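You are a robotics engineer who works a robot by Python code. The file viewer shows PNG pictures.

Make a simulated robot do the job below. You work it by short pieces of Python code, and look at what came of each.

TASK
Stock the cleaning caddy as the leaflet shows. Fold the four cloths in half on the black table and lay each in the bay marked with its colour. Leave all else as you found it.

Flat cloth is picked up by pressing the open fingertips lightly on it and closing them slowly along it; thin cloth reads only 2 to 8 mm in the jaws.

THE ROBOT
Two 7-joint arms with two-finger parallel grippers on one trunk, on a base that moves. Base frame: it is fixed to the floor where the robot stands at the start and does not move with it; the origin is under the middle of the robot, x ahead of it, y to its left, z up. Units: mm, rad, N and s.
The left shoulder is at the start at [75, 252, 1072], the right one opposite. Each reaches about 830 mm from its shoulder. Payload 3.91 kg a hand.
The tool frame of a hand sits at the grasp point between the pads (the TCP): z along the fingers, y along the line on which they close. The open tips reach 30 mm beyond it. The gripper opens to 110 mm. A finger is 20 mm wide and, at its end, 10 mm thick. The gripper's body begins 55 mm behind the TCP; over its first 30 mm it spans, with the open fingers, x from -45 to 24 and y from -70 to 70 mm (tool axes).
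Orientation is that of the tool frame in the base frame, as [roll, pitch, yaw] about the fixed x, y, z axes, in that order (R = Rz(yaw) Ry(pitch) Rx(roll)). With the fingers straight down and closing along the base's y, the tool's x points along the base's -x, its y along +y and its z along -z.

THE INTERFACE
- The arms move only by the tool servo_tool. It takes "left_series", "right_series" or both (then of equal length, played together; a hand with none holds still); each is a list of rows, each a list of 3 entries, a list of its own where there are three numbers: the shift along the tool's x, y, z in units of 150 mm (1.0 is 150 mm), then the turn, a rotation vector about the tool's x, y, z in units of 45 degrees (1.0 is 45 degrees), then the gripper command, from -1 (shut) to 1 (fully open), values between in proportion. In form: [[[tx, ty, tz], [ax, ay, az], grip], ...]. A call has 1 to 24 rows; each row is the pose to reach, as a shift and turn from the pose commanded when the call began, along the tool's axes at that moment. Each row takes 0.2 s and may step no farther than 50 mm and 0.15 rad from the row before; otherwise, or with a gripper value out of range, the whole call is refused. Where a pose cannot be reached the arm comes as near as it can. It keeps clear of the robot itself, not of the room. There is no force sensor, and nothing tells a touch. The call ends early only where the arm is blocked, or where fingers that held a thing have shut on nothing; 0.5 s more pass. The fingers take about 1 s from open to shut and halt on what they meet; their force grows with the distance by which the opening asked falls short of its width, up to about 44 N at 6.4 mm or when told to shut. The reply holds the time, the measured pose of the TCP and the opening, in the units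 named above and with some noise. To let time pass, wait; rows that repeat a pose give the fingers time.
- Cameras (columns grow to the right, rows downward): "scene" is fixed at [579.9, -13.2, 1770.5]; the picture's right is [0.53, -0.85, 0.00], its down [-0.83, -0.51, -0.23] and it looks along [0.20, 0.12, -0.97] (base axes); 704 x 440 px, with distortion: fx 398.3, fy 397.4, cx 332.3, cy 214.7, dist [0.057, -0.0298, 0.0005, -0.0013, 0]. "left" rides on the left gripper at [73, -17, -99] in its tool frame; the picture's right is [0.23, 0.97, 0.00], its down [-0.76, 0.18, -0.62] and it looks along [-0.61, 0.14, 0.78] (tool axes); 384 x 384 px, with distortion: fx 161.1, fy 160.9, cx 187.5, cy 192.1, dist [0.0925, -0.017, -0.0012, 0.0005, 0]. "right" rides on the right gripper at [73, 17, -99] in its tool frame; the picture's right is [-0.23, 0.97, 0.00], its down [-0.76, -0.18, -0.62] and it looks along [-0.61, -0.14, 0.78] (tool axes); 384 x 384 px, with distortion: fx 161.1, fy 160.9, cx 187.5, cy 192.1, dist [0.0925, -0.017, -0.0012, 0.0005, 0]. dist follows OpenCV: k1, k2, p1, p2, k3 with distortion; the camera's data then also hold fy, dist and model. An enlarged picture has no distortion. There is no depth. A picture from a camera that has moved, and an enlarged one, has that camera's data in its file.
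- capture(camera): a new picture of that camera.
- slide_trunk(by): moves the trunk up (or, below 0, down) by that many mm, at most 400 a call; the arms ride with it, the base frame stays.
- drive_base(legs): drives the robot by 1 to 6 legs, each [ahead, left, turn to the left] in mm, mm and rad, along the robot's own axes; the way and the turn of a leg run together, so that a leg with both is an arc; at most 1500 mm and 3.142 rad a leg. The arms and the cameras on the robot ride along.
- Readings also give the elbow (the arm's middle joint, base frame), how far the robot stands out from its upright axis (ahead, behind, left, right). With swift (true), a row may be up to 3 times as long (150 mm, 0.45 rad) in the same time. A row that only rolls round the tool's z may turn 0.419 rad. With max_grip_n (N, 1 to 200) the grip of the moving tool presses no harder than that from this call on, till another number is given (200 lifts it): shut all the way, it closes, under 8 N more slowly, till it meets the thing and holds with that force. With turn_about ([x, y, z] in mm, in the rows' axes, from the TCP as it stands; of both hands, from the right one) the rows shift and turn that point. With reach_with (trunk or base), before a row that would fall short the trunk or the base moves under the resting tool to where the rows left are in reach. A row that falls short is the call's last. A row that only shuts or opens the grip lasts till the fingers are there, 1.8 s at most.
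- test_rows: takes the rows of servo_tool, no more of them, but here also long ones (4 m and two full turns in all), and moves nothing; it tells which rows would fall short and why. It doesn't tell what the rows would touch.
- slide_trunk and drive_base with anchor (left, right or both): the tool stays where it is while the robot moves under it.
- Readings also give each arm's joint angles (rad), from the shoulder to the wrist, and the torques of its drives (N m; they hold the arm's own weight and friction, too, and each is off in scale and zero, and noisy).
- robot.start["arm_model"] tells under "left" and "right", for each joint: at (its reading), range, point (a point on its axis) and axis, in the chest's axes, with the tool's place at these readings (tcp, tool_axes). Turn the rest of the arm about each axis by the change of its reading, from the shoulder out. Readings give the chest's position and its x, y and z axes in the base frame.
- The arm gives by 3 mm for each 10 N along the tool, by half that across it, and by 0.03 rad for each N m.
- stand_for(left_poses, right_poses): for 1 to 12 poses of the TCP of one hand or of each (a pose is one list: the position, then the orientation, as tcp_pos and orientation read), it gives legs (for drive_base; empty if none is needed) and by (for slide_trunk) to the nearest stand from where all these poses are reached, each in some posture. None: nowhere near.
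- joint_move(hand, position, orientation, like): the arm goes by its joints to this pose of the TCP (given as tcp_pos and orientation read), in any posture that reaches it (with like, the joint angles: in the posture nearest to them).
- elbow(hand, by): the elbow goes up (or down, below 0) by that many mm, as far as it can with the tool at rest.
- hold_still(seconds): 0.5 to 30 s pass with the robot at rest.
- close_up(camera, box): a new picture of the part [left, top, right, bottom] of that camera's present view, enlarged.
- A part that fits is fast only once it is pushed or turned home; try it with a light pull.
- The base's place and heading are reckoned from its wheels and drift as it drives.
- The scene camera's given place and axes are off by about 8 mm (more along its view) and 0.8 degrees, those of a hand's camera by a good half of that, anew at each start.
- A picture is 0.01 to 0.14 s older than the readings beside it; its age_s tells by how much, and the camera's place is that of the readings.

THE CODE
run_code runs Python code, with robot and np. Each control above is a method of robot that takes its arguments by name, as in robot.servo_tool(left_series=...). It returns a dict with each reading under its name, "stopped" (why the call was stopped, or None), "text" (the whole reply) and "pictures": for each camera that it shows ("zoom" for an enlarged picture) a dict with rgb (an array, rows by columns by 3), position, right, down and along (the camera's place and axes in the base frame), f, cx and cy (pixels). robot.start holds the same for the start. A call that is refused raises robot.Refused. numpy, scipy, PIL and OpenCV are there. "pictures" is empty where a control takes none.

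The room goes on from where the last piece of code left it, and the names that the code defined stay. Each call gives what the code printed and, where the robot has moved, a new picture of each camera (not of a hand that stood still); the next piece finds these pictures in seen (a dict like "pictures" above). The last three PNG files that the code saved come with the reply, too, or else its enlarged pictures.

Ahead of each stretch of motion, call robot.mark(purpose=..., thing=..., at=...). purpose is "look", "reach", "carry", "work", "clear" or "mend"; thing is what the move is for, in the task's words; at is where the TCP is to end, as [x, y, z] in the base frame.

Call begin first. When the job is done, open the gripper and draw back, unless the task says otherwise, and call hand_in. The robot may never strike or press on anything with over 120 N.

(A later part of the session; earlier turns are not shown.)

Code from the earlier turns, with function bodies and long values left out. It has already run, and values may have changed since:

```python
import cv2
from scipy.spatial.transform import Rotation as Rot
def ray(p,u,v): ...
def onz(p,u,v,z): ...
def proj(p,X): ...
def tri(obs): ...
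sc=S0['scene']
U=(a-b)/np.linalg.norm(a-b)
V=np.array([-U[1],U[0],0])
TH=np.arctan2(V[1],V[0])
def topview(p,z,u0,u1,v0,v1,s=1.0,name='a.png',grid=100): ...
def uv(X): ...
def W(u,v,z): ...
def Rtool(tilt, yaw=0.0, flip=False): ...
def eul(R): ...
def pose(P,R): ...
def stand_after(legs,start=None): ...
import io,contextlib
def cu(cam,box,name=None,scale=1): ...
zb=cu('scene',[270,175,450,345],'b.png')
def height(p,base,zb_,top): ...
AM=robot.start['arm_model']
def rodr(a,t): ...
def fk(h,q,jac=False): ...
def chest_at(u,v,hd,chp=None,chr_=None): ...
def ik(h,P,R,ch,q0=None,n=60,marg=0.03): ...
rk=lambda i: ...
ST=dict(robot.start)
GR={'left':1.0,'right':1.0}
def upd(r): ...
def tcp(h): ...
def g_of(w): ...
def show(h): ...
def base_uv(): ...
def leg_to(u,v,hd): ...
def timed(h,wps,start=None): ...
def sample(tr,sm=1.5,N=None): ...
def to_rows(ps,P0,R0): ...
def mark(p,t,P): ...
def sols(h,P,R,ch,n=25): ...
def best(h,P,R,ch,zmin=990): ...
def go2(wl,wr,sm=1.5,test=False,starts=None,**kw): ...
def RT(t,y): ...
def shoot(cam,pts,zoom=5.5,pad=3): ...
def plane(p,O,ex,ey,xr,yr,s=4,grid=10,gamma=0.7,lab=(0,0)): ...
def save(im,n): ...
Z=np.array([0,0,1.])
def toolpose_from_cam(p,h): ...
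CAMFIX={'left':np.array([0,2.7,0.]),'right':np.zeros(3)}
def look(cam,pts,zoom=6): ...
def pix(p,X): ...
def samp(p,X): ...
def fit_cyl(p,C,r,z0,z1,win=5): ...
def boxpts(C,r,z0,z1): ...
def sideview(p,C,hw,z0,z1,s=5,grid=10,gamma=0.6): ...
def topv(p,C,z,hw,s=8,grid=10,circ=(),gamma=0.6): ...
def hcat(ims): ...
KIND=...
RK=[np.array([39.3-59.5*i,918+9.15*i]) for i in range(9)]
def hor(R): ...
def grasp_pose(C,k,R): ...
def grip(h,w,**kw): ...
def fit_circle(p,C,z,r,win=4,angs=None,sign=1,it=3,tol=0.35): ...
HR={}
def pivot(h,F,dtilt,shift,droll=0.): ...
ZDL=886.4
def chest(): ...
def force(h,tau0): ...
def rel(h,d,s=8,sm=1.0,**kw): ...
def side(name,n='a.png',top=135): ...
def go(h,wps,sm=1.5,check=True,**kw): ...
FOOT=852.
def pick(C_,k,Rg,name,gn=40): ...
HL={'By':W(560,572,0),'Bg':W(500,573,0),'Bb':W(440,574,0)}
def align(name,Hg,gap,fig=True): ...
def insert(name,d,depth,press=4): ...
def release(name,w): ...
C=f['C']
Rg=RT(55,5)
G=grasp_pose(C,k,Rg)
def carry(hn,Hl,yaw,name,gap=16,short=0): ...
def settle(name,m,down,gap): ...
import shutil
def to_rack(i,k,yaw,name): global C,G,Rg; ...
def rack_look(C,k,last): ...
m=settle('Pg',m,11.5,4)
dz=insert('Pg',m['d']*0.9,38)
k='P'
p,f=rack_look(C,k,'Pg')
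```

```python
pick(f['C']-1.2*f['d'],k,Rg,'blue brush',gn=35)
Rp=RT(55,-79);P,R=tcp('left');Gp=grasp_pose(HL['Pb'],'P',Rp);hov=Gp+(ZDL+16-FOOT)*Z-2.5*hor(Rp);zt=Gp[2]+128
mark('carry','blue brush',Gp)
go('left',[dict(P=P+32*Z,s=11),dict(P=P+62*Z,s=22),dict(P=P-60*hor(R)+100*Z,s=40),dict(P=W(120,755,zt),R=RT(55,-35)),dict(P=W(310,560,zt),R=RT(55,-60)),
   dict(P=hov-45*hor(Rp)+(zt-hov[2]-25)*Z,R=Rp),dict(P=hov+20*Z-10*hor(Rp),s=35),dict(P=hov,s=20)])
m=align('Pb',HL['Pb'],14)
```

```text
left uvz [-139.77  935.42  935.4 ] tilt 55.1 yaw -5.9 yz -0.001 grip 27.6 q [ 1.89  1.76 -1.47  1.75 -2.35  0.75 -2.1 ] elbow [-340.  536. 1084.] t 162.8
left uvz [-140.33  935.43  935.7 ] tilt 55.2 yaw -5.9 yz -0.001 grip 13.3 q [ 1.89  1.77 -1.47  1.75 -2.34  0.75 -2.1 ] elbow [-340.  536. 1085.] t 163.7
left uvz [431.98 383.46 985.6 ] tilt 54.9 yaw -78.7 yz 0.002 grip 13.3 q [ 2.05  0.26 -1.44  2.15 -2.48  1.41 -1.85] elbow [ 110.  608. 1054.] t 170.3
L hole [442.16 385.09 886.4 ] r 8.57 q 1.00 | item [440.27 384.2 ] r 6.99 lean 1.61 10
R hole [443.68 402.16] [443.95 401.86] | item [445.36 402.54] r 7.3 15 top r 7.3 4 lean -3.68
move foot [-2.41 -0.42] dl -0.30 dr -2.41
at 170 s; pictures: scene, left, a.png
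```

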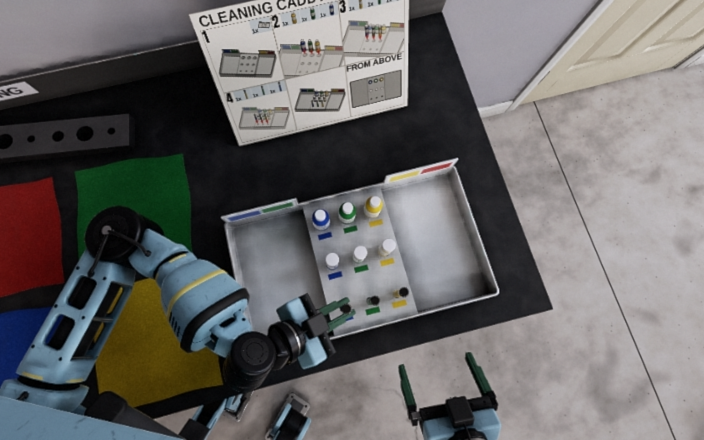

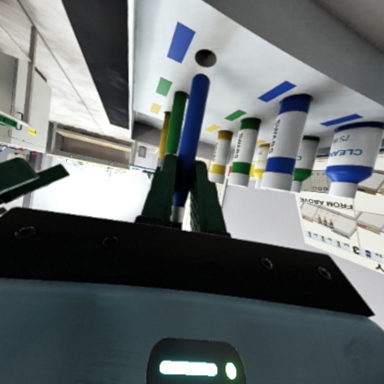

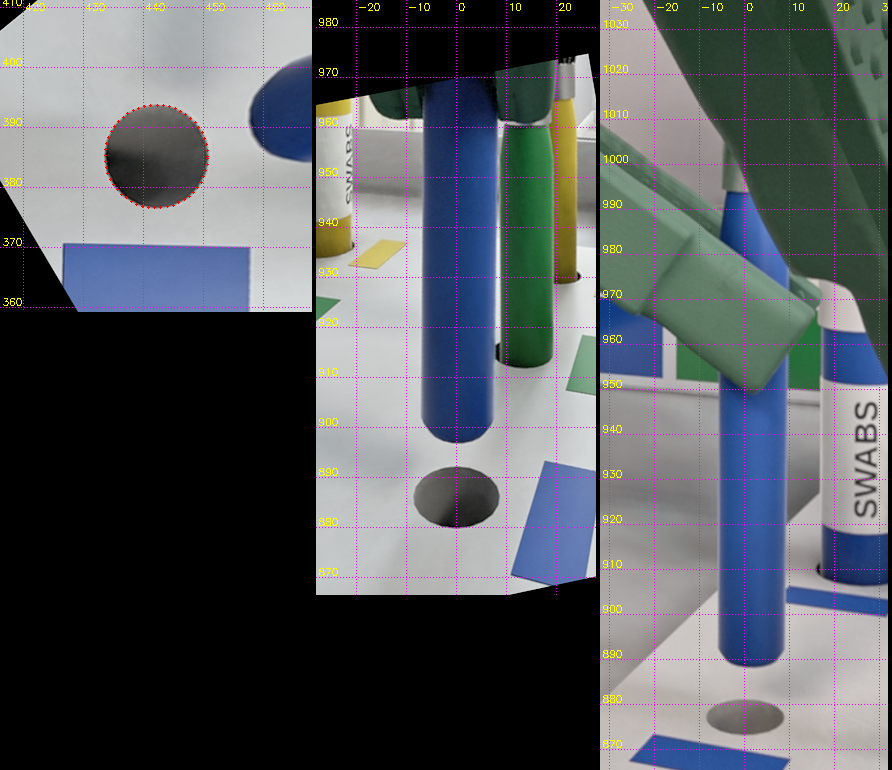

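```python
def nolean(name,m):
    dr=(HR[name]-m['fr']['C'])@m['fr']['e']
    m['d']=np.array([*np.linalg.solve([m['f']['e'][:2],m['fr']['e'][:2]],[m['dl'],dr]),0]);print('d',uv(m['d']));return m
m=nolean('Pb',settle('Pb',nolean('Pb',m),11,4))
shutil.copy('a.png','c.png')
assert np.linalg.norm(m['d'])<1.6
dz=insert('Pb',m['d']*0.9+0.3*U,38)
assert dz>36
release('blue brush',31)
side('Pb','a.png',125);
```

```text
d [-1.73 -0.21  0.  ]
left uvz [430.14 383.64 975.  ] tilt 54.9 yaw -78.8 yz 0.001 grip 13.3 q [ 2.03  0.26 -1.46  2.16 -2.51  1.41 -1.84] elbow [ 108.  608. 1047.] t 171.1
L hole [442.76 385.19 886.4 ] r 8.61 q 1.00 | item [438.52 384.11] r 6.99 lean 0.21 15
R hole [443.68 402.16] [443.77 402.13] | item [443.25 402.47] r 7.3 15 top r 5.65 10 lean -0.43
move foot [ 0.28 -0.12] dl 0.20 dr 0.23
d [ 0.36 -0.1   0.  ]
left uvz [429.56 382.95 936.9 ] tilt 55.4 yaw -78.8 yz 0.001 grip 13.3 q [ 1.96  0.27 -1.53  2.16 -2.63  1.37 -1.81] elbow [ 105.  608. 1023.] t 172.7
went down 38.1 of 38.0 [-4.25  0.81 -6.13] [-1.21 -0.61]
left uvz [429.92 383.01 932.8 ] tilt 54.7 yaw -78.8 yz -0.003 grip 31.3 q [ 1.96  0.27 -1.53  2.16 -2.62  1.37 -1.82] elbow [ 104.  608. 1021.] t 173.4
at 174 s; pictures: scene, left, c.png, a.png
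```

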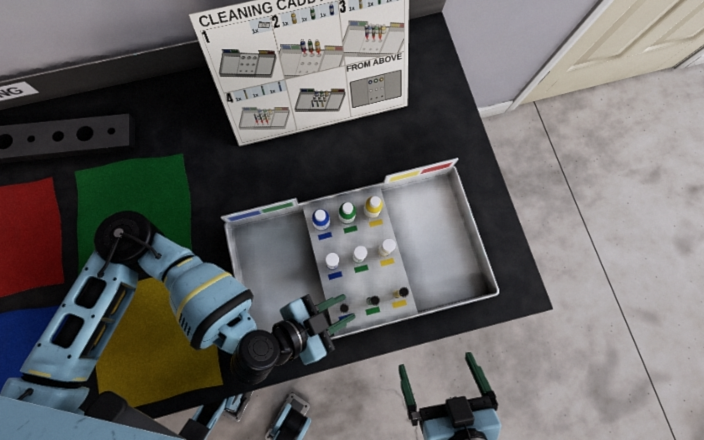

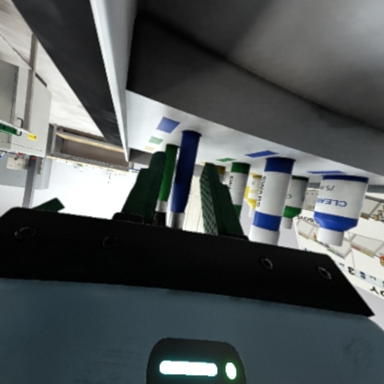

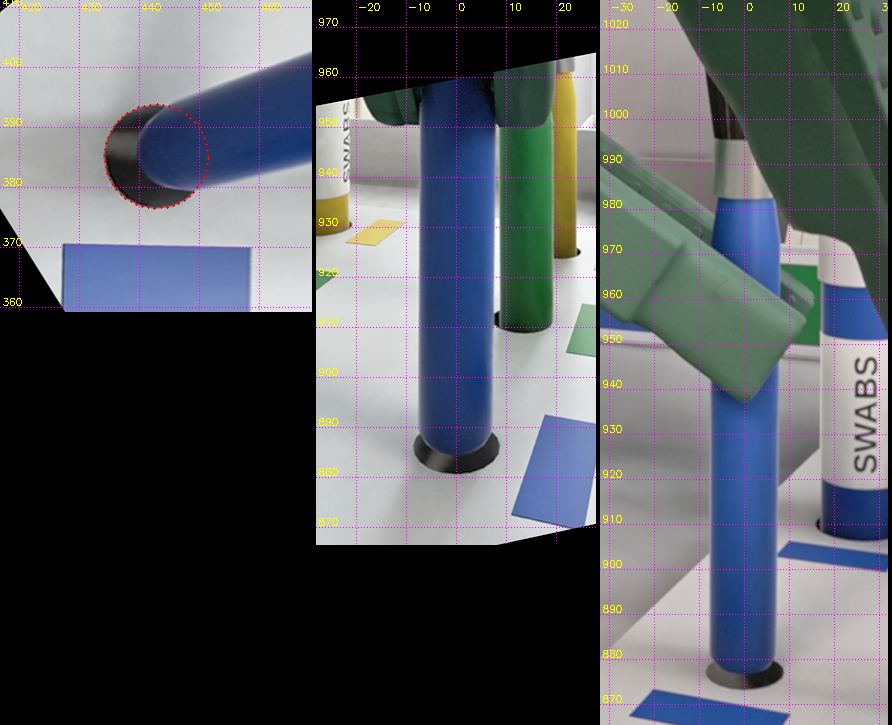

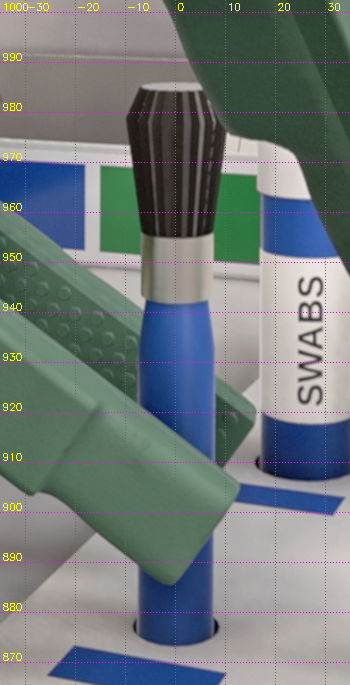

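```python
P,R=tcp('right')
pts=[P+R@np.array([x,y,z]) for x in(-12,12) for y in(-75,75) for z in(-20,36)]
pf=shoot('right',pts,zoom=4)
save(np.vstack([plane(pf,P+R[:,0]*10,R[:,1],R[:,2],(-80,80),(-10,40),s=7,grid=5,gamma=0.5),plane(pf,P-R[:,0]*10,R[:,1],R[:,2],(-80,80),(-10,40),s=7,grid=5,gamma=0.5)]),'a.png')
save(plane(sc,W(0,0,897),U,V,(200,820),(300,680),s=2,grid=20,gamma=1),'b.png')
save(plane(sc,W(0,0,854),U,V,(200,820),(300,680),s=2,grid=20,gamma=1.5),'c.png')
for n,q in dict(Bb=(252,124),By=(383,90),Pb=(309,347),Py=(447,310)).items(): print(n,uv(onz(zb,*q,886)))
```

```text
Bb [452.23 585.49 886.  ]
By [571.27 586.54 886.  ]
Pb [452.12 389.88 886.  ]
Py [571.68 390.32 886.  ]
at 174 s; pictures: a.png, b.png, c.png
```

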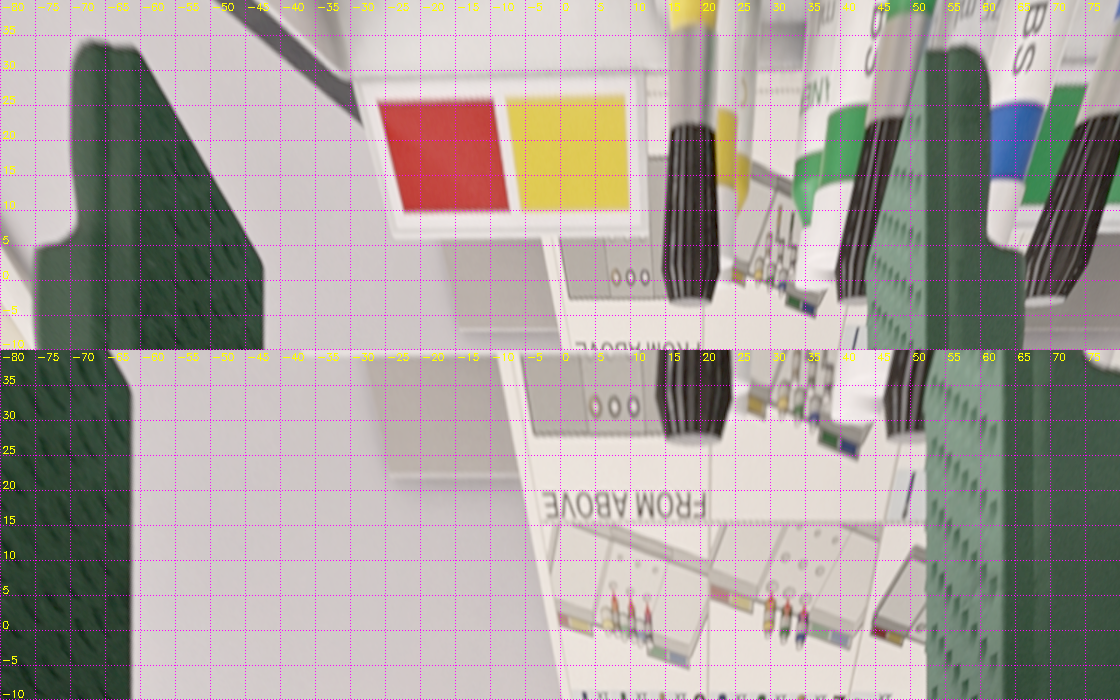

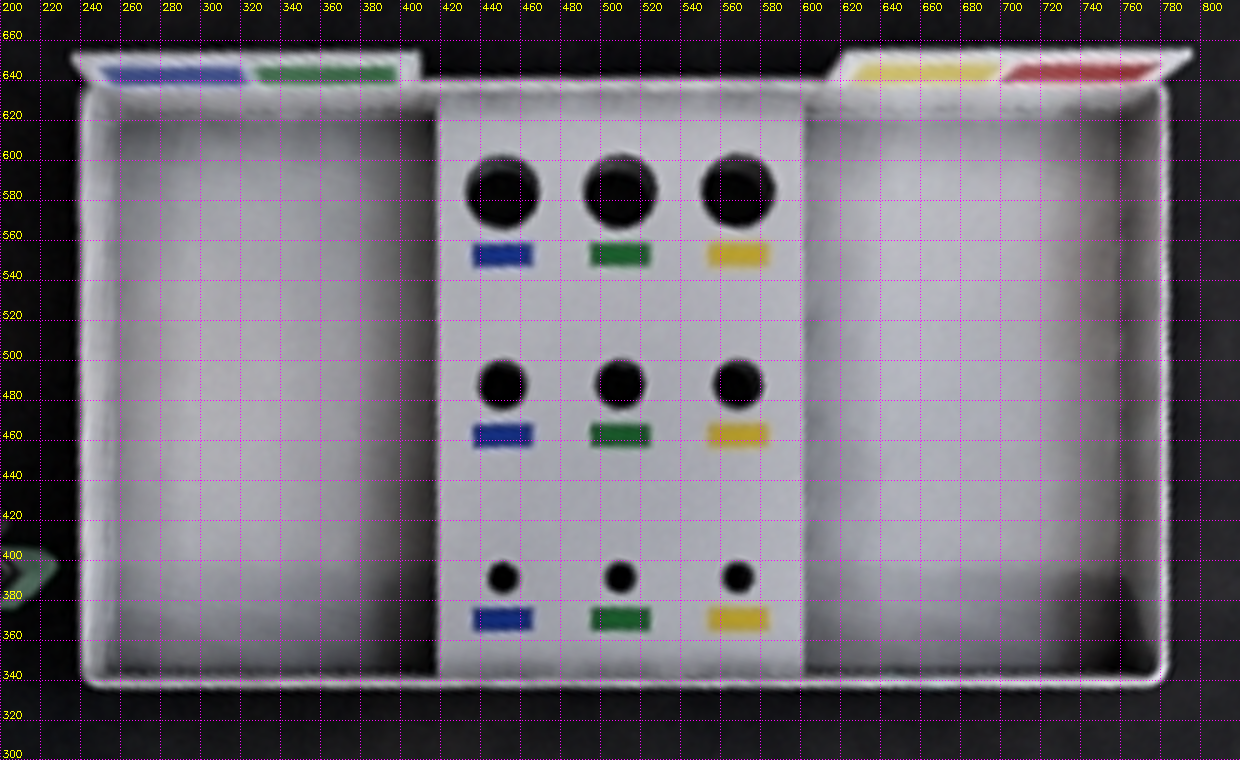

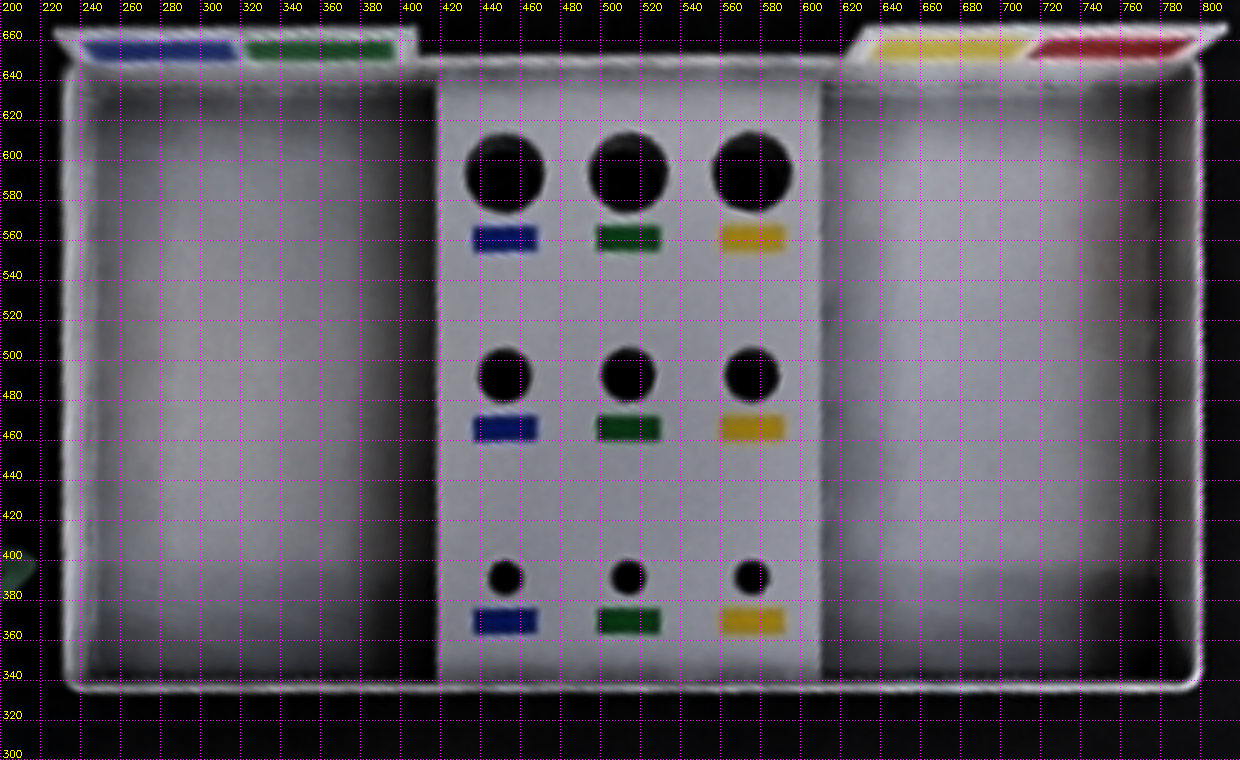

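```python
CAMFIX['right']=np.array([-0.5,4.3,-2.3])
def now_of(X,R,stand):
    """pose that becomes (X,R) once the base has driven to stand"""
    x,y,h=ST['robot x, y, heading'];Q=Rot.from_euler('z',h-(TH+np.radians(stand[2]))).as_matrix()
    return np.array([x,y,0])+Q@(X-W(stand[0],stand[1],0)),Q@R
RD=RT(0,0)
stand=(0,135,-20)
PF,RF=now_of(W(50,805,1020),RD,stand);PN,RN=now_of(W(50,610,1020),RD,stand)
print(uv(PF),uv(PN))
P,R=tcp('left');Pr,Rr=tcp('right')
wl=[dict(P=P-30*hor(R)+24*Z,s=18),dict(P=P-75*hor(R)+90*Z,s=40),dict(P=W(315,560,1040),R=RT(30,-50),w=40),dict(P=PF,R=RF)]
wr=[dict(P=Pr+25*Z,T=3.5),dict(P=W(470,280,1065),R=RT(28,-15),w=60),dict(P=W(290,400,1055),R=RT(8,-21),w=40),dict(P=PN,R=RN,s=35)]
go2(wl,wr,test=True)
for h,w in (('left',wl),('right',wr)):
    ps=sample(timed(h,w),1.5,18);print(h,[tuple(uv(p[0]).round().astype(int).tolist()) for p in ps])
ch=chest_at(0,135,np.radians(-20))
for h,v in (('left',805),('right',610)):
    for u,z in ((50,881),(50,1015),(-65,885)):
        q,e,el=ik(h,W(u,v,z),RD,ch,[2.4,0.8,-1.5,1.2,-1.3,1.4,-2.1]);print(h,u,z,q,round(e,1),el.round(0))
```

```text
[ 369.13  696.85 1020.  ] [ 291.68  517.9  1020.  ]
17 rows; every row is in reach
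left [(426, 382, 936), (416, 380, 944), (403, 378, 956), (387, 375, 977), (368, 372, 1005), (354, 385, 1022), (346, 416, 1027), (339, 450, 1030), (331, 484, 1033), (324, 519, 1036), (319, 551, 1038), (322, 578, 1037), (331, 601, 1034), (340, 624, 1031), (350, 647, 1027), (359, 671, 1024), (366, 690, 1021), (369, 697, 1020)]
right [(571, 239, 1012), (571, 239, 1018), (571, 239, 1024), (570, 240, 1031), (558, 245, 1038), (531, 255, 1047), (502, 267, 1056), (471, 281, 1062), (438, 301, 1063), (404, 324, 1061), (370, 347, 1059), (336, 370, 1058), (305, 393, 1055), (291, 421, 1049), (291, 451, 1040), (291, 482, 1031), (292, 508, 1023), (292, 518, 1020)]
left 50 881 [ 2.2   0.4  -1.73  1.11 -1.45  1.49 -2.09] 0.3 [-201.  626. 1093.]
left 50 1015 [ 2.39  0.36 -1.66  1.   -1.36  1.71 -2.15] 0.2 [-189.  615. 1156.]
left -65 885 [ 2.22  0.72 -1.73  1.37 -1.48  1.5  -2.15] 0.0 [-306.  613. 1094.]
right 50 881 [ 2.24 -0.11 -1.71  1.37 -1.43  1.45 -2.03] 0.0 [ 311.  449. 1105.]
right 50 1015 [ 2.45 -0.12 -1.57  1.28 -1.25  1.63 -2.08] 0.0 [ 303.  435. 1177.]
right -65 885 [ 2.07 -0.37 -1.5   1.13 -1.66  1.59 -1.97] 16.6 [ 224.  452. 1091.]
at 174 s; pictures: scene
```

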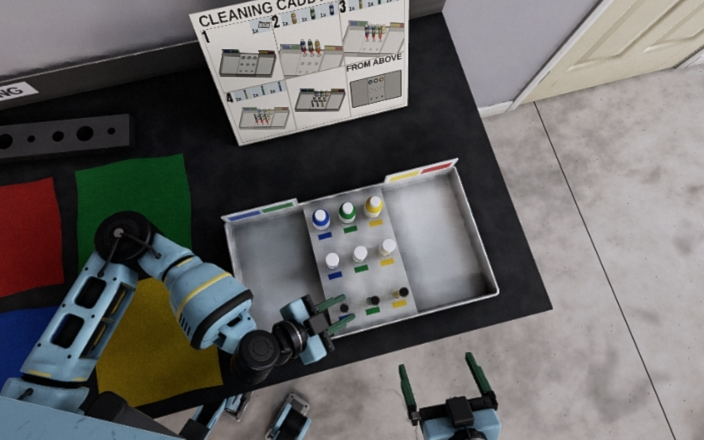

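```python
def margin(stand,tasks,verbose=False):
    ch=chest_at(stand[0],stand[1],np.radians(stand[2]));w=9;info=[]
    for h,(u,v,z) in tasks:
        q,e,el=ik(h,W(u,v,z),RD,ch,[2.3,0.5,-1.6,1.4,-1.35,1.5,-2.0],marg=-0.3,n=40)
        rg=np.array(AM[h]['range']);mm=np.minimum(q-rg[:,0],rg[:,1]-q);mm[3]=min(q[3]-0.5,rg[3,1]-q[3])
        m_=mm.min() if e<1 else -e/100
        info.append((h[0],u,v,z,round(m_,2),int(mm.argmin())+1,el.round().astype(int).tolist()));w=min(w,m_)
    if verbose:
        for i in info: print('     ',i)
    return w
def tasks(vF,vN,u0,u1,zt=1015): return [(h,(u,v,z)) for h,v in(('left',vF),('right',vN)) for u,z in((u0,zt),(u1,882),(u1,zt))]
for name,T,us,vs in (('green+',tasks(805,610,20,135),range(0,121,30),(None,)),('green-',tasks(805,610,90,-25),range(-60,61,30),(None,)),
                     ('red',tasks(830,635,-245,-130),range(-270,-149,30),(None,))):
    res=[]
    for hd in (-8,-14,-20,-26):
        v=150-max(0,abs(hd)-16)*2.2
        for u in us: res.append((round(margin((u,v,hd),T),2),(u,v,hd)))
    res.sort(reverse=True);print(name,res[:4]);margin(res[0][1],T,True)
```

```text
green+ [(np.float64(0.19), (60, 150.0, -14)), (np.float64(0.14), (120, 150.0, -8)), (np.float64(0.12), (30, 141.2, -20)), (np.float64(0.12), (0, 141.2, -20))]
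      ('l', 20, 805, 1015, np.float64(0.29), 6, [-210, 605, 1155])
      ('l', 135, 805, 882, np.float64(0.41), 4, [-106, 613, 1088])
      ('l', 135, 805, 1015, np.float64(0.26), 4, [-89, 599, 1154])
      ('r', 20, 610, 1015, np.float64(0.19), 2, [298, 480, 1174])
      ('r', 135, 610, 882, np.float64(0.53), 2, [414, 482, 1105])
      ('r', 135, 610, 1015, np.float64(0.36), 6, [408, 469, 1174])
green- [(np.float64(0.19), (60, 150.0, -8)), (np.float64(0.18), (0, 150.0, -14)), (np.float64(0.17), (-30, 141.2, -20)), (np.float64(0.14), (30, 150.0, -14))]
      ('l', 90, 805, 1015, np.float64(0.19), 4, [-111, 577, 1153])
      ('l', -25, 805, 882, np.float64(0.51), 6, [-243, 588, 1091])
      ('l', -25, 805, 1015, np.float64(0.29), 6, [-230, 580, 1155])
      ('r', 90, 610, 1015, np.float64(0.37), 6, [378, 502, 1176])
      ('r', -25, 610, 882, np.float64(0.2), 2, [269, 519, 1102])
      ('r', -25, 610, 1015, np.float64(0.19), 2, [263, 503, 1174])
red [(np.float64(0.06), (-180, 150.0, -14)), (np.float64(-0.0), (-240, 141.2, -20)), (np.float64(-0.02), (-210, 141.2, -20)), (np.float64(-0.03), (-270, 128.0, -26))]
      ('l', -245, 830, 1015, np.float64(0.28), 6, [-451, 606, 1153])
      ('l', -130, 830, 882, np.float64(0.31), 4, [-350, 613, 1085])
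      ('l', -130, 830, 1015, np.float64(0.15), 4, [-328, 600, 1151])
      ('r', -245, 635, 1015, np.float64(0.06), 2, [17, 476, 1168])
      ('r', -130, 635, 882, np.float64(0.43), 2, [141, 490, 1102])
      ('r', -130, 635, 1015, np.float64(0.35), 6, [134, 478, 1171])
at 174 s; pictures: none, as the robot has not moved
```

```python
_go2=go2
def go2(wl,wr,sm=1.5,check=True,tol=7,**kw):
    if kw.get('test'): return _go2(wl,wr,sm=sm,**kw)
    if check:
        with contextlib.redirect_stdout(io.StringIO()): t=_go2(wl,wr,sm=sm,test=True)['text']
        if 'every row is in reach' not in t: raise RuntimeError(t[:600])
    e={h:timed(h,w)[1][-1] for h,w in(('left',wl),('right',wr))}
    r=_go2(wl,wr,sm=sm,**kw)
    err={h:round(float(np.linalg.norm(tcp(h)[0]-e[h])),1) for h in e}
    if r['stopped'] or max(err.values())>tol: raise RuntimeError(str(err)+r['text'][-900:])
    return r
def drive(stand):
    r=upd(robot.drive_base(legs=[leg_to(*stand)]));print('base',np.array(base_uv()),r['stopped']);show('left');show('right');return r
stand=(65,145,-14)
PF,RF=now_of(W(50,805,1015),RD,stand);PN,RN=now_of(W(50,610,1015),RD,stand)
wl=[dict(P=P-30*hor(R)+24*Z,s=18),dict(P=P-75*hor(R)+90*Z,s=40),dict(P=W(315,560,1040),R=RT(30,-50),w=40),dict(P=PF,R=RF)]
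wr=[dict(P=Pr+25*Z,T=3.5),dict(P=W(470,280,1065),R=RT(28,-15),w=60),dict(P=W(290,400,1055),R=RT(8,-25),w=40),dict(P=PN,R=RN,s=35)]
mark('reach','green cloth',W(50,805,881))
go2(wl,wr)
drive(stand)
```

```text
left uvz [ 369.54  685.02 1015.5 ] tilt 0.1 yaw -29.6 yz -0.002 grip 38.4 q [ 2.26  0.36 -1.37  1.05 -1.58  1.84 -2.19] elbow [  78.  624. 1122.] t 177.6
right uvz [ 272.72  514.64 1015.6 ] tilt 0.2 yaw -29.4 yz 0.004 grip 40.0 q [ 2.44 -0.14 -1.54  1.29 -1.26  1.64 -1.93] elbow [ 447.  261. 1175.] t 177.6
base [ 63.78 146.19 -14.53] None
left uvz [  56.39  806.64 1015.6 ] tilt 0.1 yaw -0.6 yz -0.002 grip 38.4 q [ 2.26  0.36 -1.37  1.05 -1.58  1.84 -2.19] elbow [-169.  612. 1122.] t 179.5
right uvz [  54.02  610.85 1016.1 ] tilt 0.3 yaw -0.4 yz 0.006 grip 40.0 q [ 2.44 -0.14 -1.54  1.3  -1.26  1.64 -1.93] elbow [ 329.  473. 1175.] t 179.5
at 180 s; pictures: scene, right, left
```

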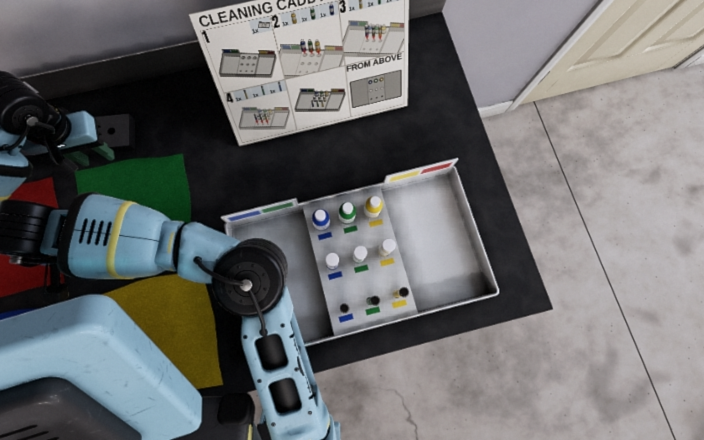

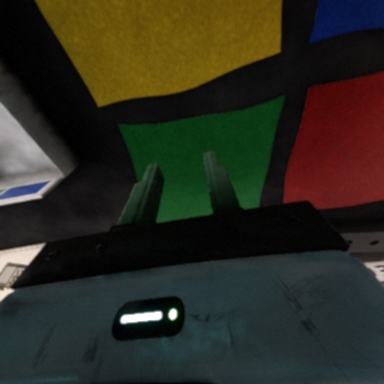

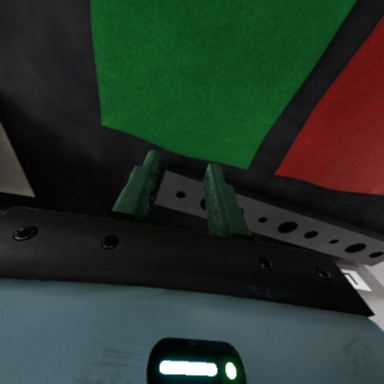

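```python
def cmask(im,col):
    a=im.astype(np.float32)+1;r,g,b=a[...,0],a[...,1],a[...,2]
    if col=='green': return (g>1.45*r)&(g>1.25*b)&(g>25)
    if col=='red': return (r>1.6*g)&(r>1.6*b)&(r>30)
    if col=='blue': return (b>1.7*r)&(b>1.35*g)&(b>30)
    if col=='yellow': return (r>1.8*b)&(g>1.6*b)&(r>35)&(r>0.9*g)&(r<1.6*g)
def clothview(cam,c,col,z=851.5,hw=170,s=1.8,zoom=2):
    pts=[W(c[0]+a,c[1]+b,z) for a in(-hw,0,hw) for b in(-hw,0,hw)]
    if cam=='scene': p=shoot(cam,pts,zoom=3)
    else:
        p=shoot(cam,[tcp(cam)[0]+tcp(cam)[1]@np.array([x,y,zz]) for x in(-20,150) for y in(-300,300) for zz in(40,150)],zoom=zoom);p['position']=p['position']+tcp(cam)[1]@CAMFIX[cam]
    raw=plane(p,W(c[0],c[1],z),U,V,(-hw,hw),(-hw,hw),s=s,grid=0,gamma=1)
    im=plane(p,W(c[0],c[1],z),U,V,(-hw,hw),(-hw,hw),s=s,grid=20,gamma=0.7,lab=c)
    mk=cmask(cv2.GaussianBlur(raw,(3,3),0),col).astype(np.uint8)
    return dict(p=p,im=im,mask=mk,c=c,hw=hw,s=s)
def edges(cv,vs,us):
    c,hw,s,mk=cv['c'],cv['hw'],cv['s'],cv['mask'];o=[]
    for v in vs:
        r=mk[int(round((c[1]+hw-v)*s))];i=np.nonzero(r)[0]
        if len(i)>5: a,b=(i[0]-.5)/s-hw+c[0],(i[-1]+.5)/s-hw+c[0];print('   v %d: u %.1f .. %.1f mid %.1f w %.1f'%(v,a,b,(a+b)/2,b-a))
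    for u in us:
        r=mk[:,int(round((u-c[0]+hw)*s))];i=np.nonzero(r)[0]
        if len(i)>5: print('   u %d: v %.1f .. %.1f'%(u,c[1]+hw-(i[-1]+.5)/s,c[1]+hw-(i[0]-.5)/s))
c=(50,720)
vl=clothview('left',c,'green');vr=clothview('right',c,'green')
print('L');edges(vl,(720,750,780,810,830),(-40,0,50,100,140));print('R');edges(vr,(610,630,660,690,720,750),(-40,0,50,100,140))
save(hcat([vl['im'],vr['im']]),'a.png')
```

```text
L
   v 720: u -83.6 .. 73.6 mid -5.0 w 157.2
   v 750: u -79.2 .. 179.2 mid 50.0 w 258.3
   v 780: u -74.2 .. 179.2 mid 52.5 w 253.3
   v 810: u -71.4 .. 179.7 mid 54.2 w 251.1
   v 830: u -70.8 .. 181.4 mid 55.3 w 252.2
   u -40: v 695.3 .. 860.3
   u 0: v 703.6 .. 890.3
   u 50: v 714.7 .. 859.2
   u 100: v 725.8 .. 879.2
   u 140: v 734.7 .. 842.5
R
   v 610: u -89.2 .. 155.8 mid 33.3 w 245.0
   v 630: u -86.9 .. 158.1 mid 35.6 w 245.0
   v 660: u -83.1 .. 163.1 mid 40.0 w 246.1
   v 690: u -80.8 .. 169.7 mid 44.4 w 250.6
   v 720: u -78.6 .. 194.2 mid 57.8 w 272.8
   v 750: u -73.6 .. 219.7 mid 73.1 w 293.3
   u -40: v 612.5 .. 825.3
   u 0: v 609.2 .. 764.7
   u 50: v 604.2 .. 823.6
   u 100: v 599.7 .. 823.1
   u 140: v 591.4 .. 822.5
at 180 s; pictures: a.png
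```

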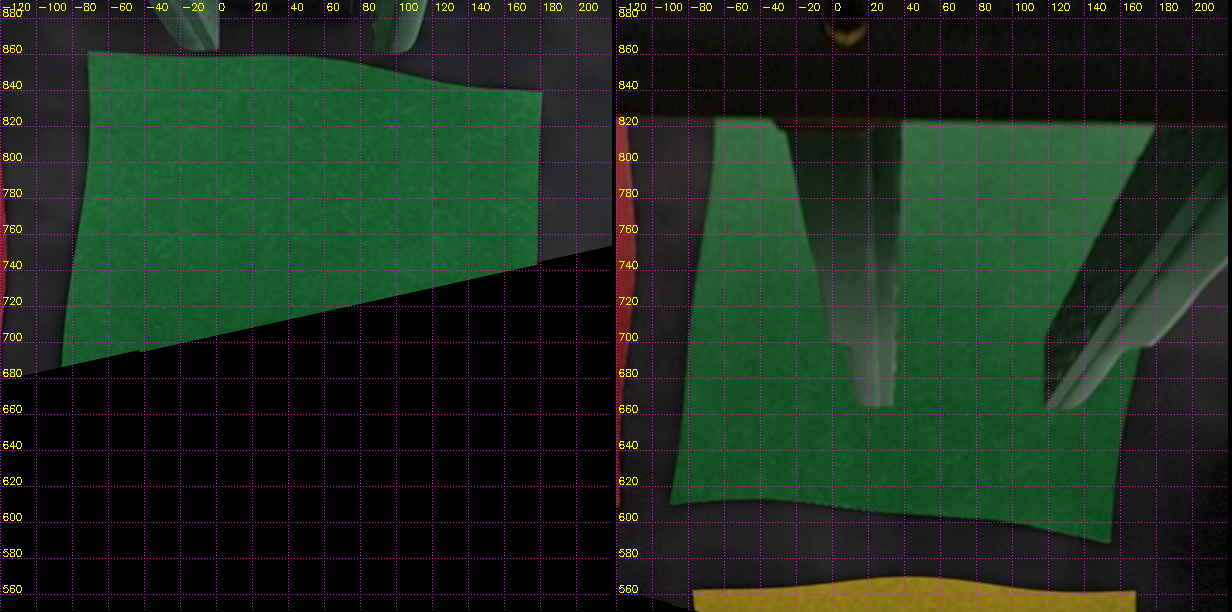

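```python
def RC(yaw,roll=0.):
    # fingers down, closing across the crease; roll>0 leans the hand toward +u
    R=RT(0,yaw);d=np.array([-R[0,0],-R[1,0],0]);return Rot.from_rotvec(d*np.radians(roll)).as_matrix()@R
print(uv(RC(0,20)[:,2]))
F=np.array([54,820.]);N=np.array([35.7,634.]);yw=-np.degrees(np.arctan2(*(F-N)));print(yw)
Rc=RC(yw)
mark('reach','green cloth',W(*F,880))
go2([dict(P=W(*F,900),R=Rc,w=46,s=30),dict(P=W(*F,880),s=7)],[dict(P=W(*N,900),R=Rc,w=46,s=30),dict(P=W(*N,880),s=7)],sm=1.2)
print(ST['left_joint torques'],ST['right_joint torques'])
def tipview(h,n=None,zoom=3.2):
    P,R=tcp(h);p=look(h,[P+R@np.array([x,y,z]) for x in(-25,25) for y in(-55,55) for z in(-5,45)],zoom=zoom)
    im=sideview(p,P,60,P[2]-62,P[2]+18,s=5,grid=0,gamma=0.6)
    if n: save(im,n)
    return im
save(hcat([tipview('left'),tipview('right')]),'a.png')
```

```text
[-0.34  0.   -0.94]
-5.619081029541798
left uvz [ 53.78 820.07 879.7 ] tilt 0.1 yaw -5.6 yz -0.002 grip 44.6 q [ 2.05  0.38 -1.44  1.07 -1.68  1.63 -2.3 ] elbow [-177.  615. 1055.] t 181.8
right uvz [ 35.41 634.16 880.1 ] tilt 0.1 yaw -5.5 yz 0.002 grip 45.9 q [ 2.18 -0.22 -1.67  1.22 -1.47  1.49 -1.87] elbow [ 307.  489. 1092.] t 181.8
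[17.77, 0.12, 5.42, 0.83, -0.11, -0.04, 0.03] [16.82, 0.01, 7.23, -1.39, -0.02, 0.03, 0.0]
at 182 s; pictures: scene, right, left, a.png
```

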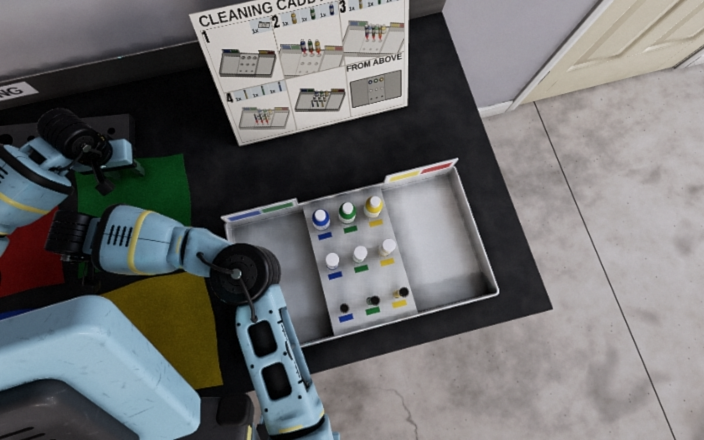

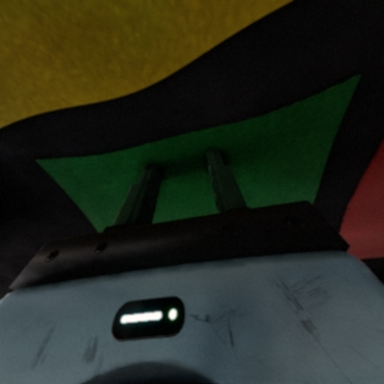

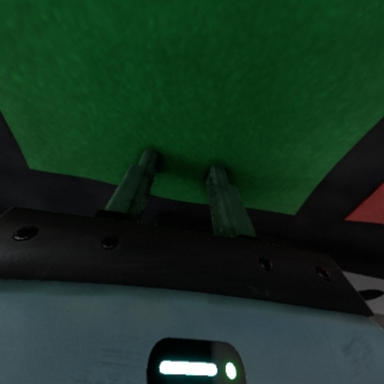

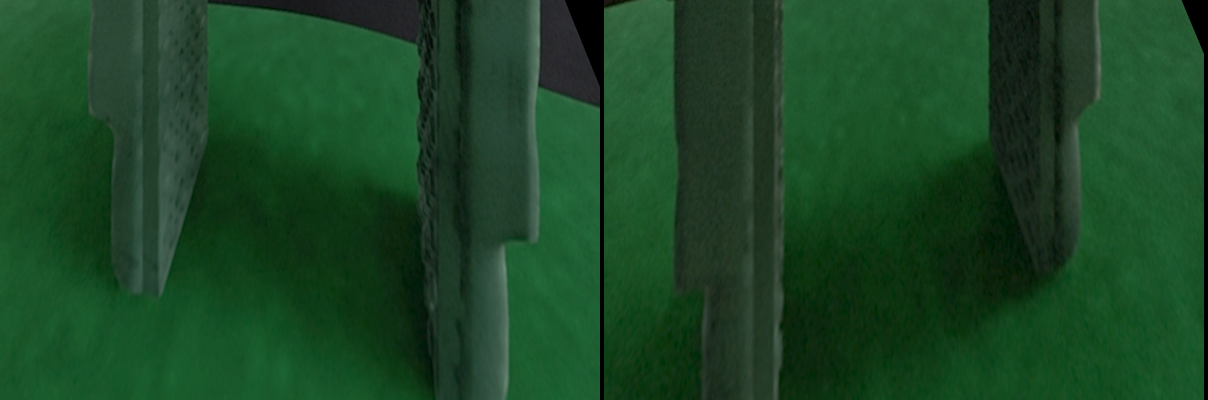

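```python
vl2=clothview('left',c,'green');vr2=clothview('right',c,'green')
def corner(cv,guess,sgn,rad=22):
    c,hw,s,mk=cv['c'],cv['hw'],cv['s'],cv['mask'];y,x=np.nonzero(cv2.morphologyEx(mk,cv2.MORPH_OPEN,np.ones((2,2),np.uint8)))
    Pp=np.c_[x/s-hw+c[0],c[1]+hw-y/s];Pp=Pp[np.linalg.norm(Pp-guess,axis=1)<rad]
    return Pp[(Pp@np.array(sgn)).argmax()]
def tri_uv(cvs,pts,z=851.5):
    A=np.zeros((3,3));b=np.zeros(3)
    for cv,q in zip(cvs,pts):
        o=cv['p']['position'];d=W(*q,z)-o;d/=np.linalg.norm(d);M=np.eye(3)-np.outer(d,d);A+=M;b+=M@o
    return uv(np.linalg.solve(A,b))
for cvs,gs in (((vl,vl2),(((-71,861),(-1,1)),((181,839),(1,1)))),((vr,vr2),(((-90,610),(-1,-1)),((154,589),(1,-1))))):
    for g,sg in gs:
        q=[corner(cv,g,sg) for cv in cvs];print(q,tri_uv(cvs,q))
save(hcat([vl2['im'],vr2['im']]),'a.png')
```

```text
[array([-71.11, 861.67]), array([-71.67, 861.67])] [-70.87 861.2  852.17]
[array([181.67, 839.44]), array([184.44, 837.78])] [180.99 836.95 854.5 ]
[array([-89.44, 610.56]), array([-88.89, 607.78])] [-91.08 610.15 848.34]
[array([154.44, 588.33]), array([151.11, 588.33])] [156.8  589.31 846.39]
at 182 s; pictures: a.png
```

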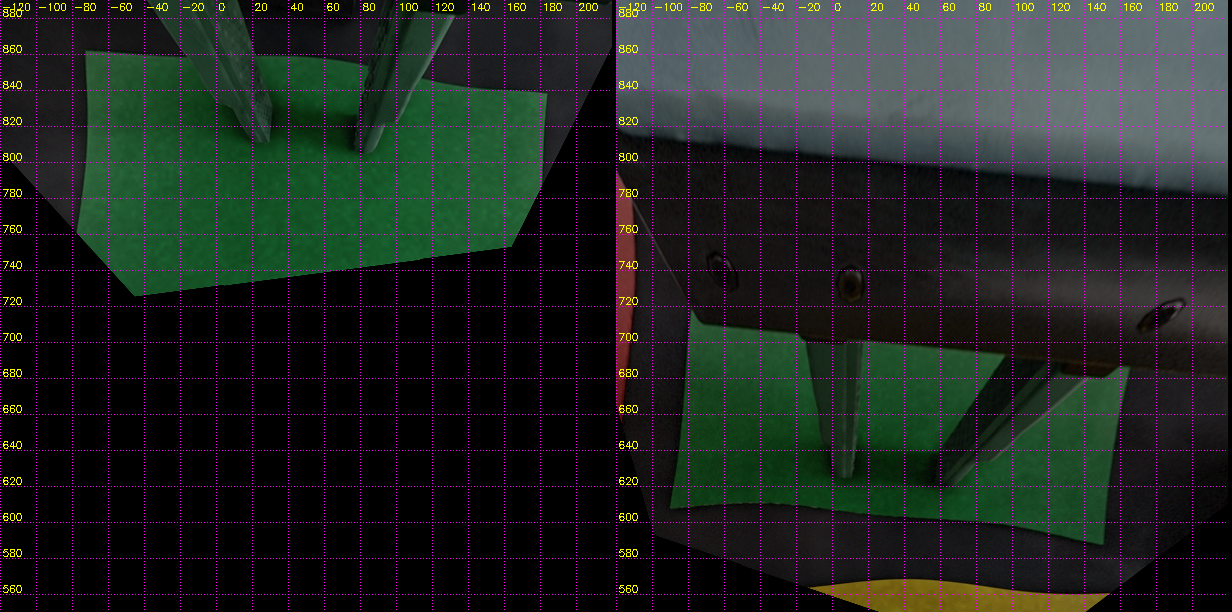

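```python
def rel2(dl,dr,s=4,sm=1.0,**kw):
    return go2([dict(P=tcp('left')[0]+dl,s=s)],[dict(P=tcp('right')[0]+dr,s=s)],sm=sm,check=False,tol=15,**kw)
t0={h:np.array(ST[h+'_joint torques']) for h in('left','right')}
rel2(-4*Z,-6.5*Z)
for h in t0: print(h,force(h,t0[h]),np.array(ST[h+'_joint torques'])-t0[h])
```

```text
left uvz [ 53.85 820.   879.4 ] tilt 0.1 yaw -5.5 yz -0.002 grip 44.6 q [ 2.05  0.38 -1.44  1.07 -1.68  1.63 -2.3 ] elbow [-177.  615. 1055.] t 182.7
right uvz [ 35.27 633.88 878.  ] tilt 0.2 yaw -5.5 yz -0.004 grip 45.9 q [ 2.18 -0.22 -1.67  1.21 -1.48  1.49 -1.87] elbow [ 306.  489. 1091.] t 182.7
left [-0.18 -1.53 -6.14] [-3.91  0.05 -1.73  0.48  0.16 -0.09 -0.03]
right [ -0.4   -0.92 -10.68] [-4.09 -0.86 -3.49  0.78  0.15 -0.1   0.07]
at 183 s; pictures: scene
```

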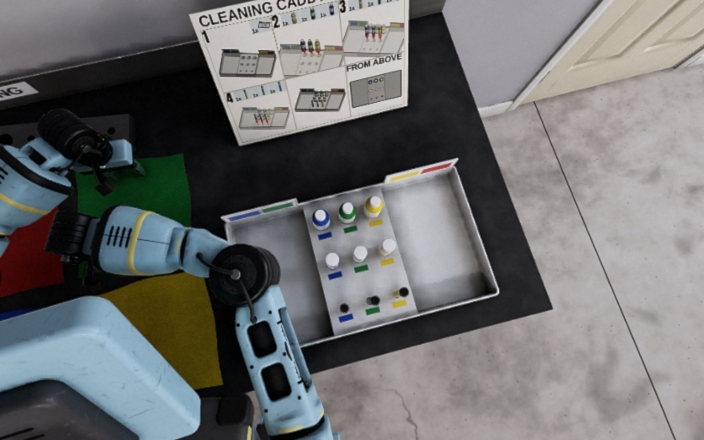

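```python
def pinch(w0,shift=None,step=4.5,gn=30):
    ws=list(np.arange(w0-step,12.5,-step))+[0,0]
    ser={}
    for h in('left','right'):
        P,R=tcp(h);rows=[]
        for w in ws:
            d=np.zeros(3) if shift is None else shift*(w0-max(w,4))/2
            rows.append([[float(x) for x in R.T@d/150],[0,0,0],-1. if w<=0 else g_of(w)])
        ser[h+'_series']=rows[:-1] if shift is None else rows;GR[h]=-1.
    r=upd(robot.servo_tool(**ser,max_grip_n=gn));show('left');show('right');return r
mark('work','green cloth',W(*F,880))
r=pinch(46)
save(hcat([tipview('left'),tipview('right')]),'a.png')
```

```text
left uvz [ 54.47 819.63 879.4 ] tilt 0.5 yaw -5.7 yz -0.007 grip 2.2 q [ 2.05  0.39 -1.44  1.08 -1.68  1.62 -2.3 ] elbow [-178.  615. 1054.] t 186.7
right uvz [ 35.06 633.96 877.9 ] tilt 0.3 yaw -5.7 yz -0.000 grip 2.2 q [ 2.18 -0.22 -1.67  1.22 -1.48  1.49 -1.86] elbow [ 306.  489. 1091.] t 186.7
at 187 s; pictures: scene, right, left, a.png
```

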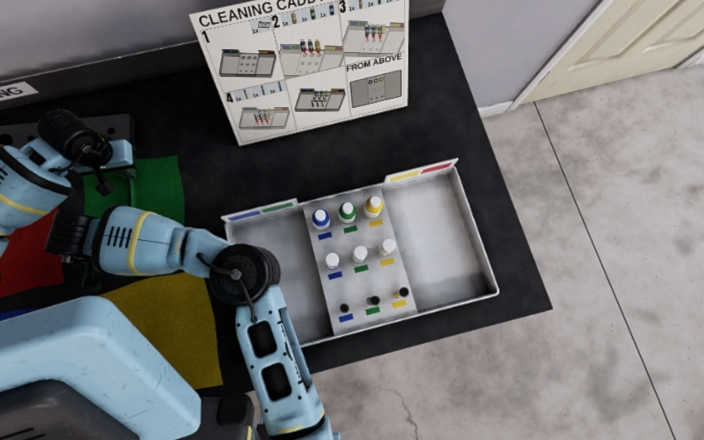

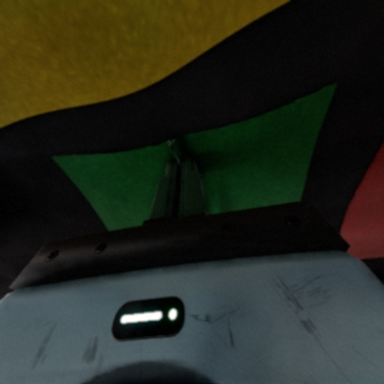

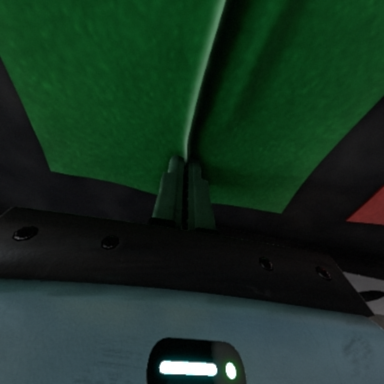

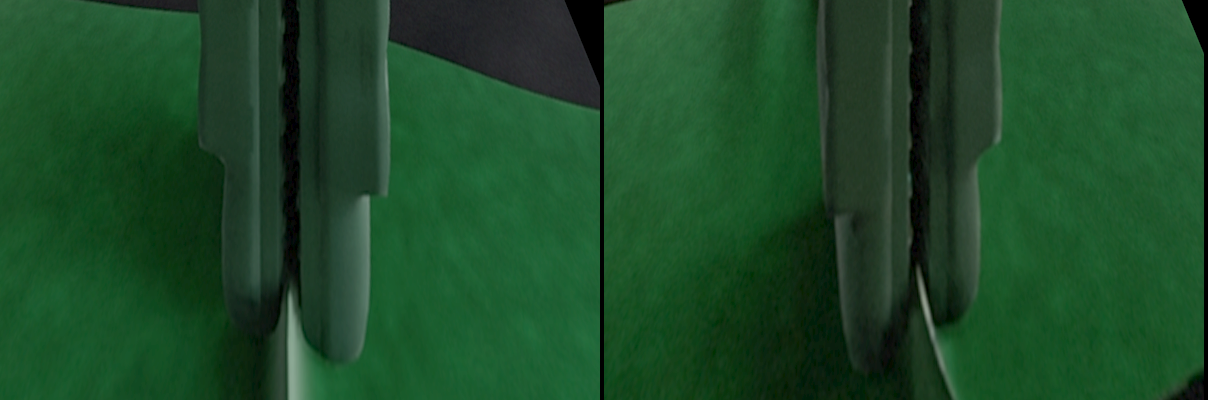

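```python
vl3=clothview('left',c,'green');vr3=clothview('right',c,'green')
edges(vl3,(780,800),());edges(vr3,(612,),())
ZTAB={'left':849.3,'right':848.}
acr=np.array([np.cos(np.radians(yw)),np.sin(np.radians(yw))])  # across the crease, toward +u
def tip(h,base,x,hgt,roll,yw_=None,**kw):
    y_=yw if yw_ is None else yw_;a=np.array([np.cos(np.radians(y_)),np.sin(np.radians(y_))]);R=RC(y_,roll)
    return dict(P=W(*(base+a*x),ZTAB[h]+hgt)-30*R[:,2],R=R,**kw)
al=np.array([-acr[1],acr[0]]);F2=F-1.5*al;N2=N+1.5*al
def both(steps,Fb,Nb,off=0.,**kw):
    return go2([tip('left',Fb,x,h_+off,r_,s=s) for x,h_,r_,s in steps],[tip('right',Nb,x,h_+off,r_,s=s) for x,h_,r_,s in steps],**kw)
mark('work','green cloth',W(0,820,995))
both([(0,35,0,14),(-12,85,6,22),(-55,128,18,22)],F2,N2,off=4,tol=9)
def hang(n='a.png'):
    ims=[]
    for h in('left','right'):
        p=shoot(h,[tcp(h)[0]+tcp(h)[1]@np.array([x,y,zz]) for x in(-20,150) for y in(-120,120) for zz in(20,150)],zoom=1.8)
        ims.append((255*(p['rgb'][::-1,::-1]/255.)**0.6).astype(np.uint8))
    save(hcat(ims),n)
hang()
cu('scene',[0,110,240,300],'b.png');
```

```text
v 780: u -60.3 .. 166.4 mid 53.1 w 226.7
   v 800: u -57.5 .. 167.5 mid 55.0 w 225.0
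   v 612: u -76.4 .. 135.8 mid 29.7 w 212.2
left uvz [   7.81  823.94 1006.5 ] tilt 18.4 yaw -5.6 yz 0.315 grip 1.9 q [ 2.39  0.3  -1.74  0.95 -1.54  1.89 -2.39] elbow [-152.  605. 1154.] t 189.6
right uvz [  -9.28  641.05 1004.  ] tilt 18.0 yaw -5.6 yz 0.309 grip 2.2 q [ 2.29 -0.2  -1.42  1.18 -1.36  1.45 -1.89] elbow [ 312.  485. 1128.] t 189.6
at 191 s; pictures: scene, right, left, a.png, b.png
```

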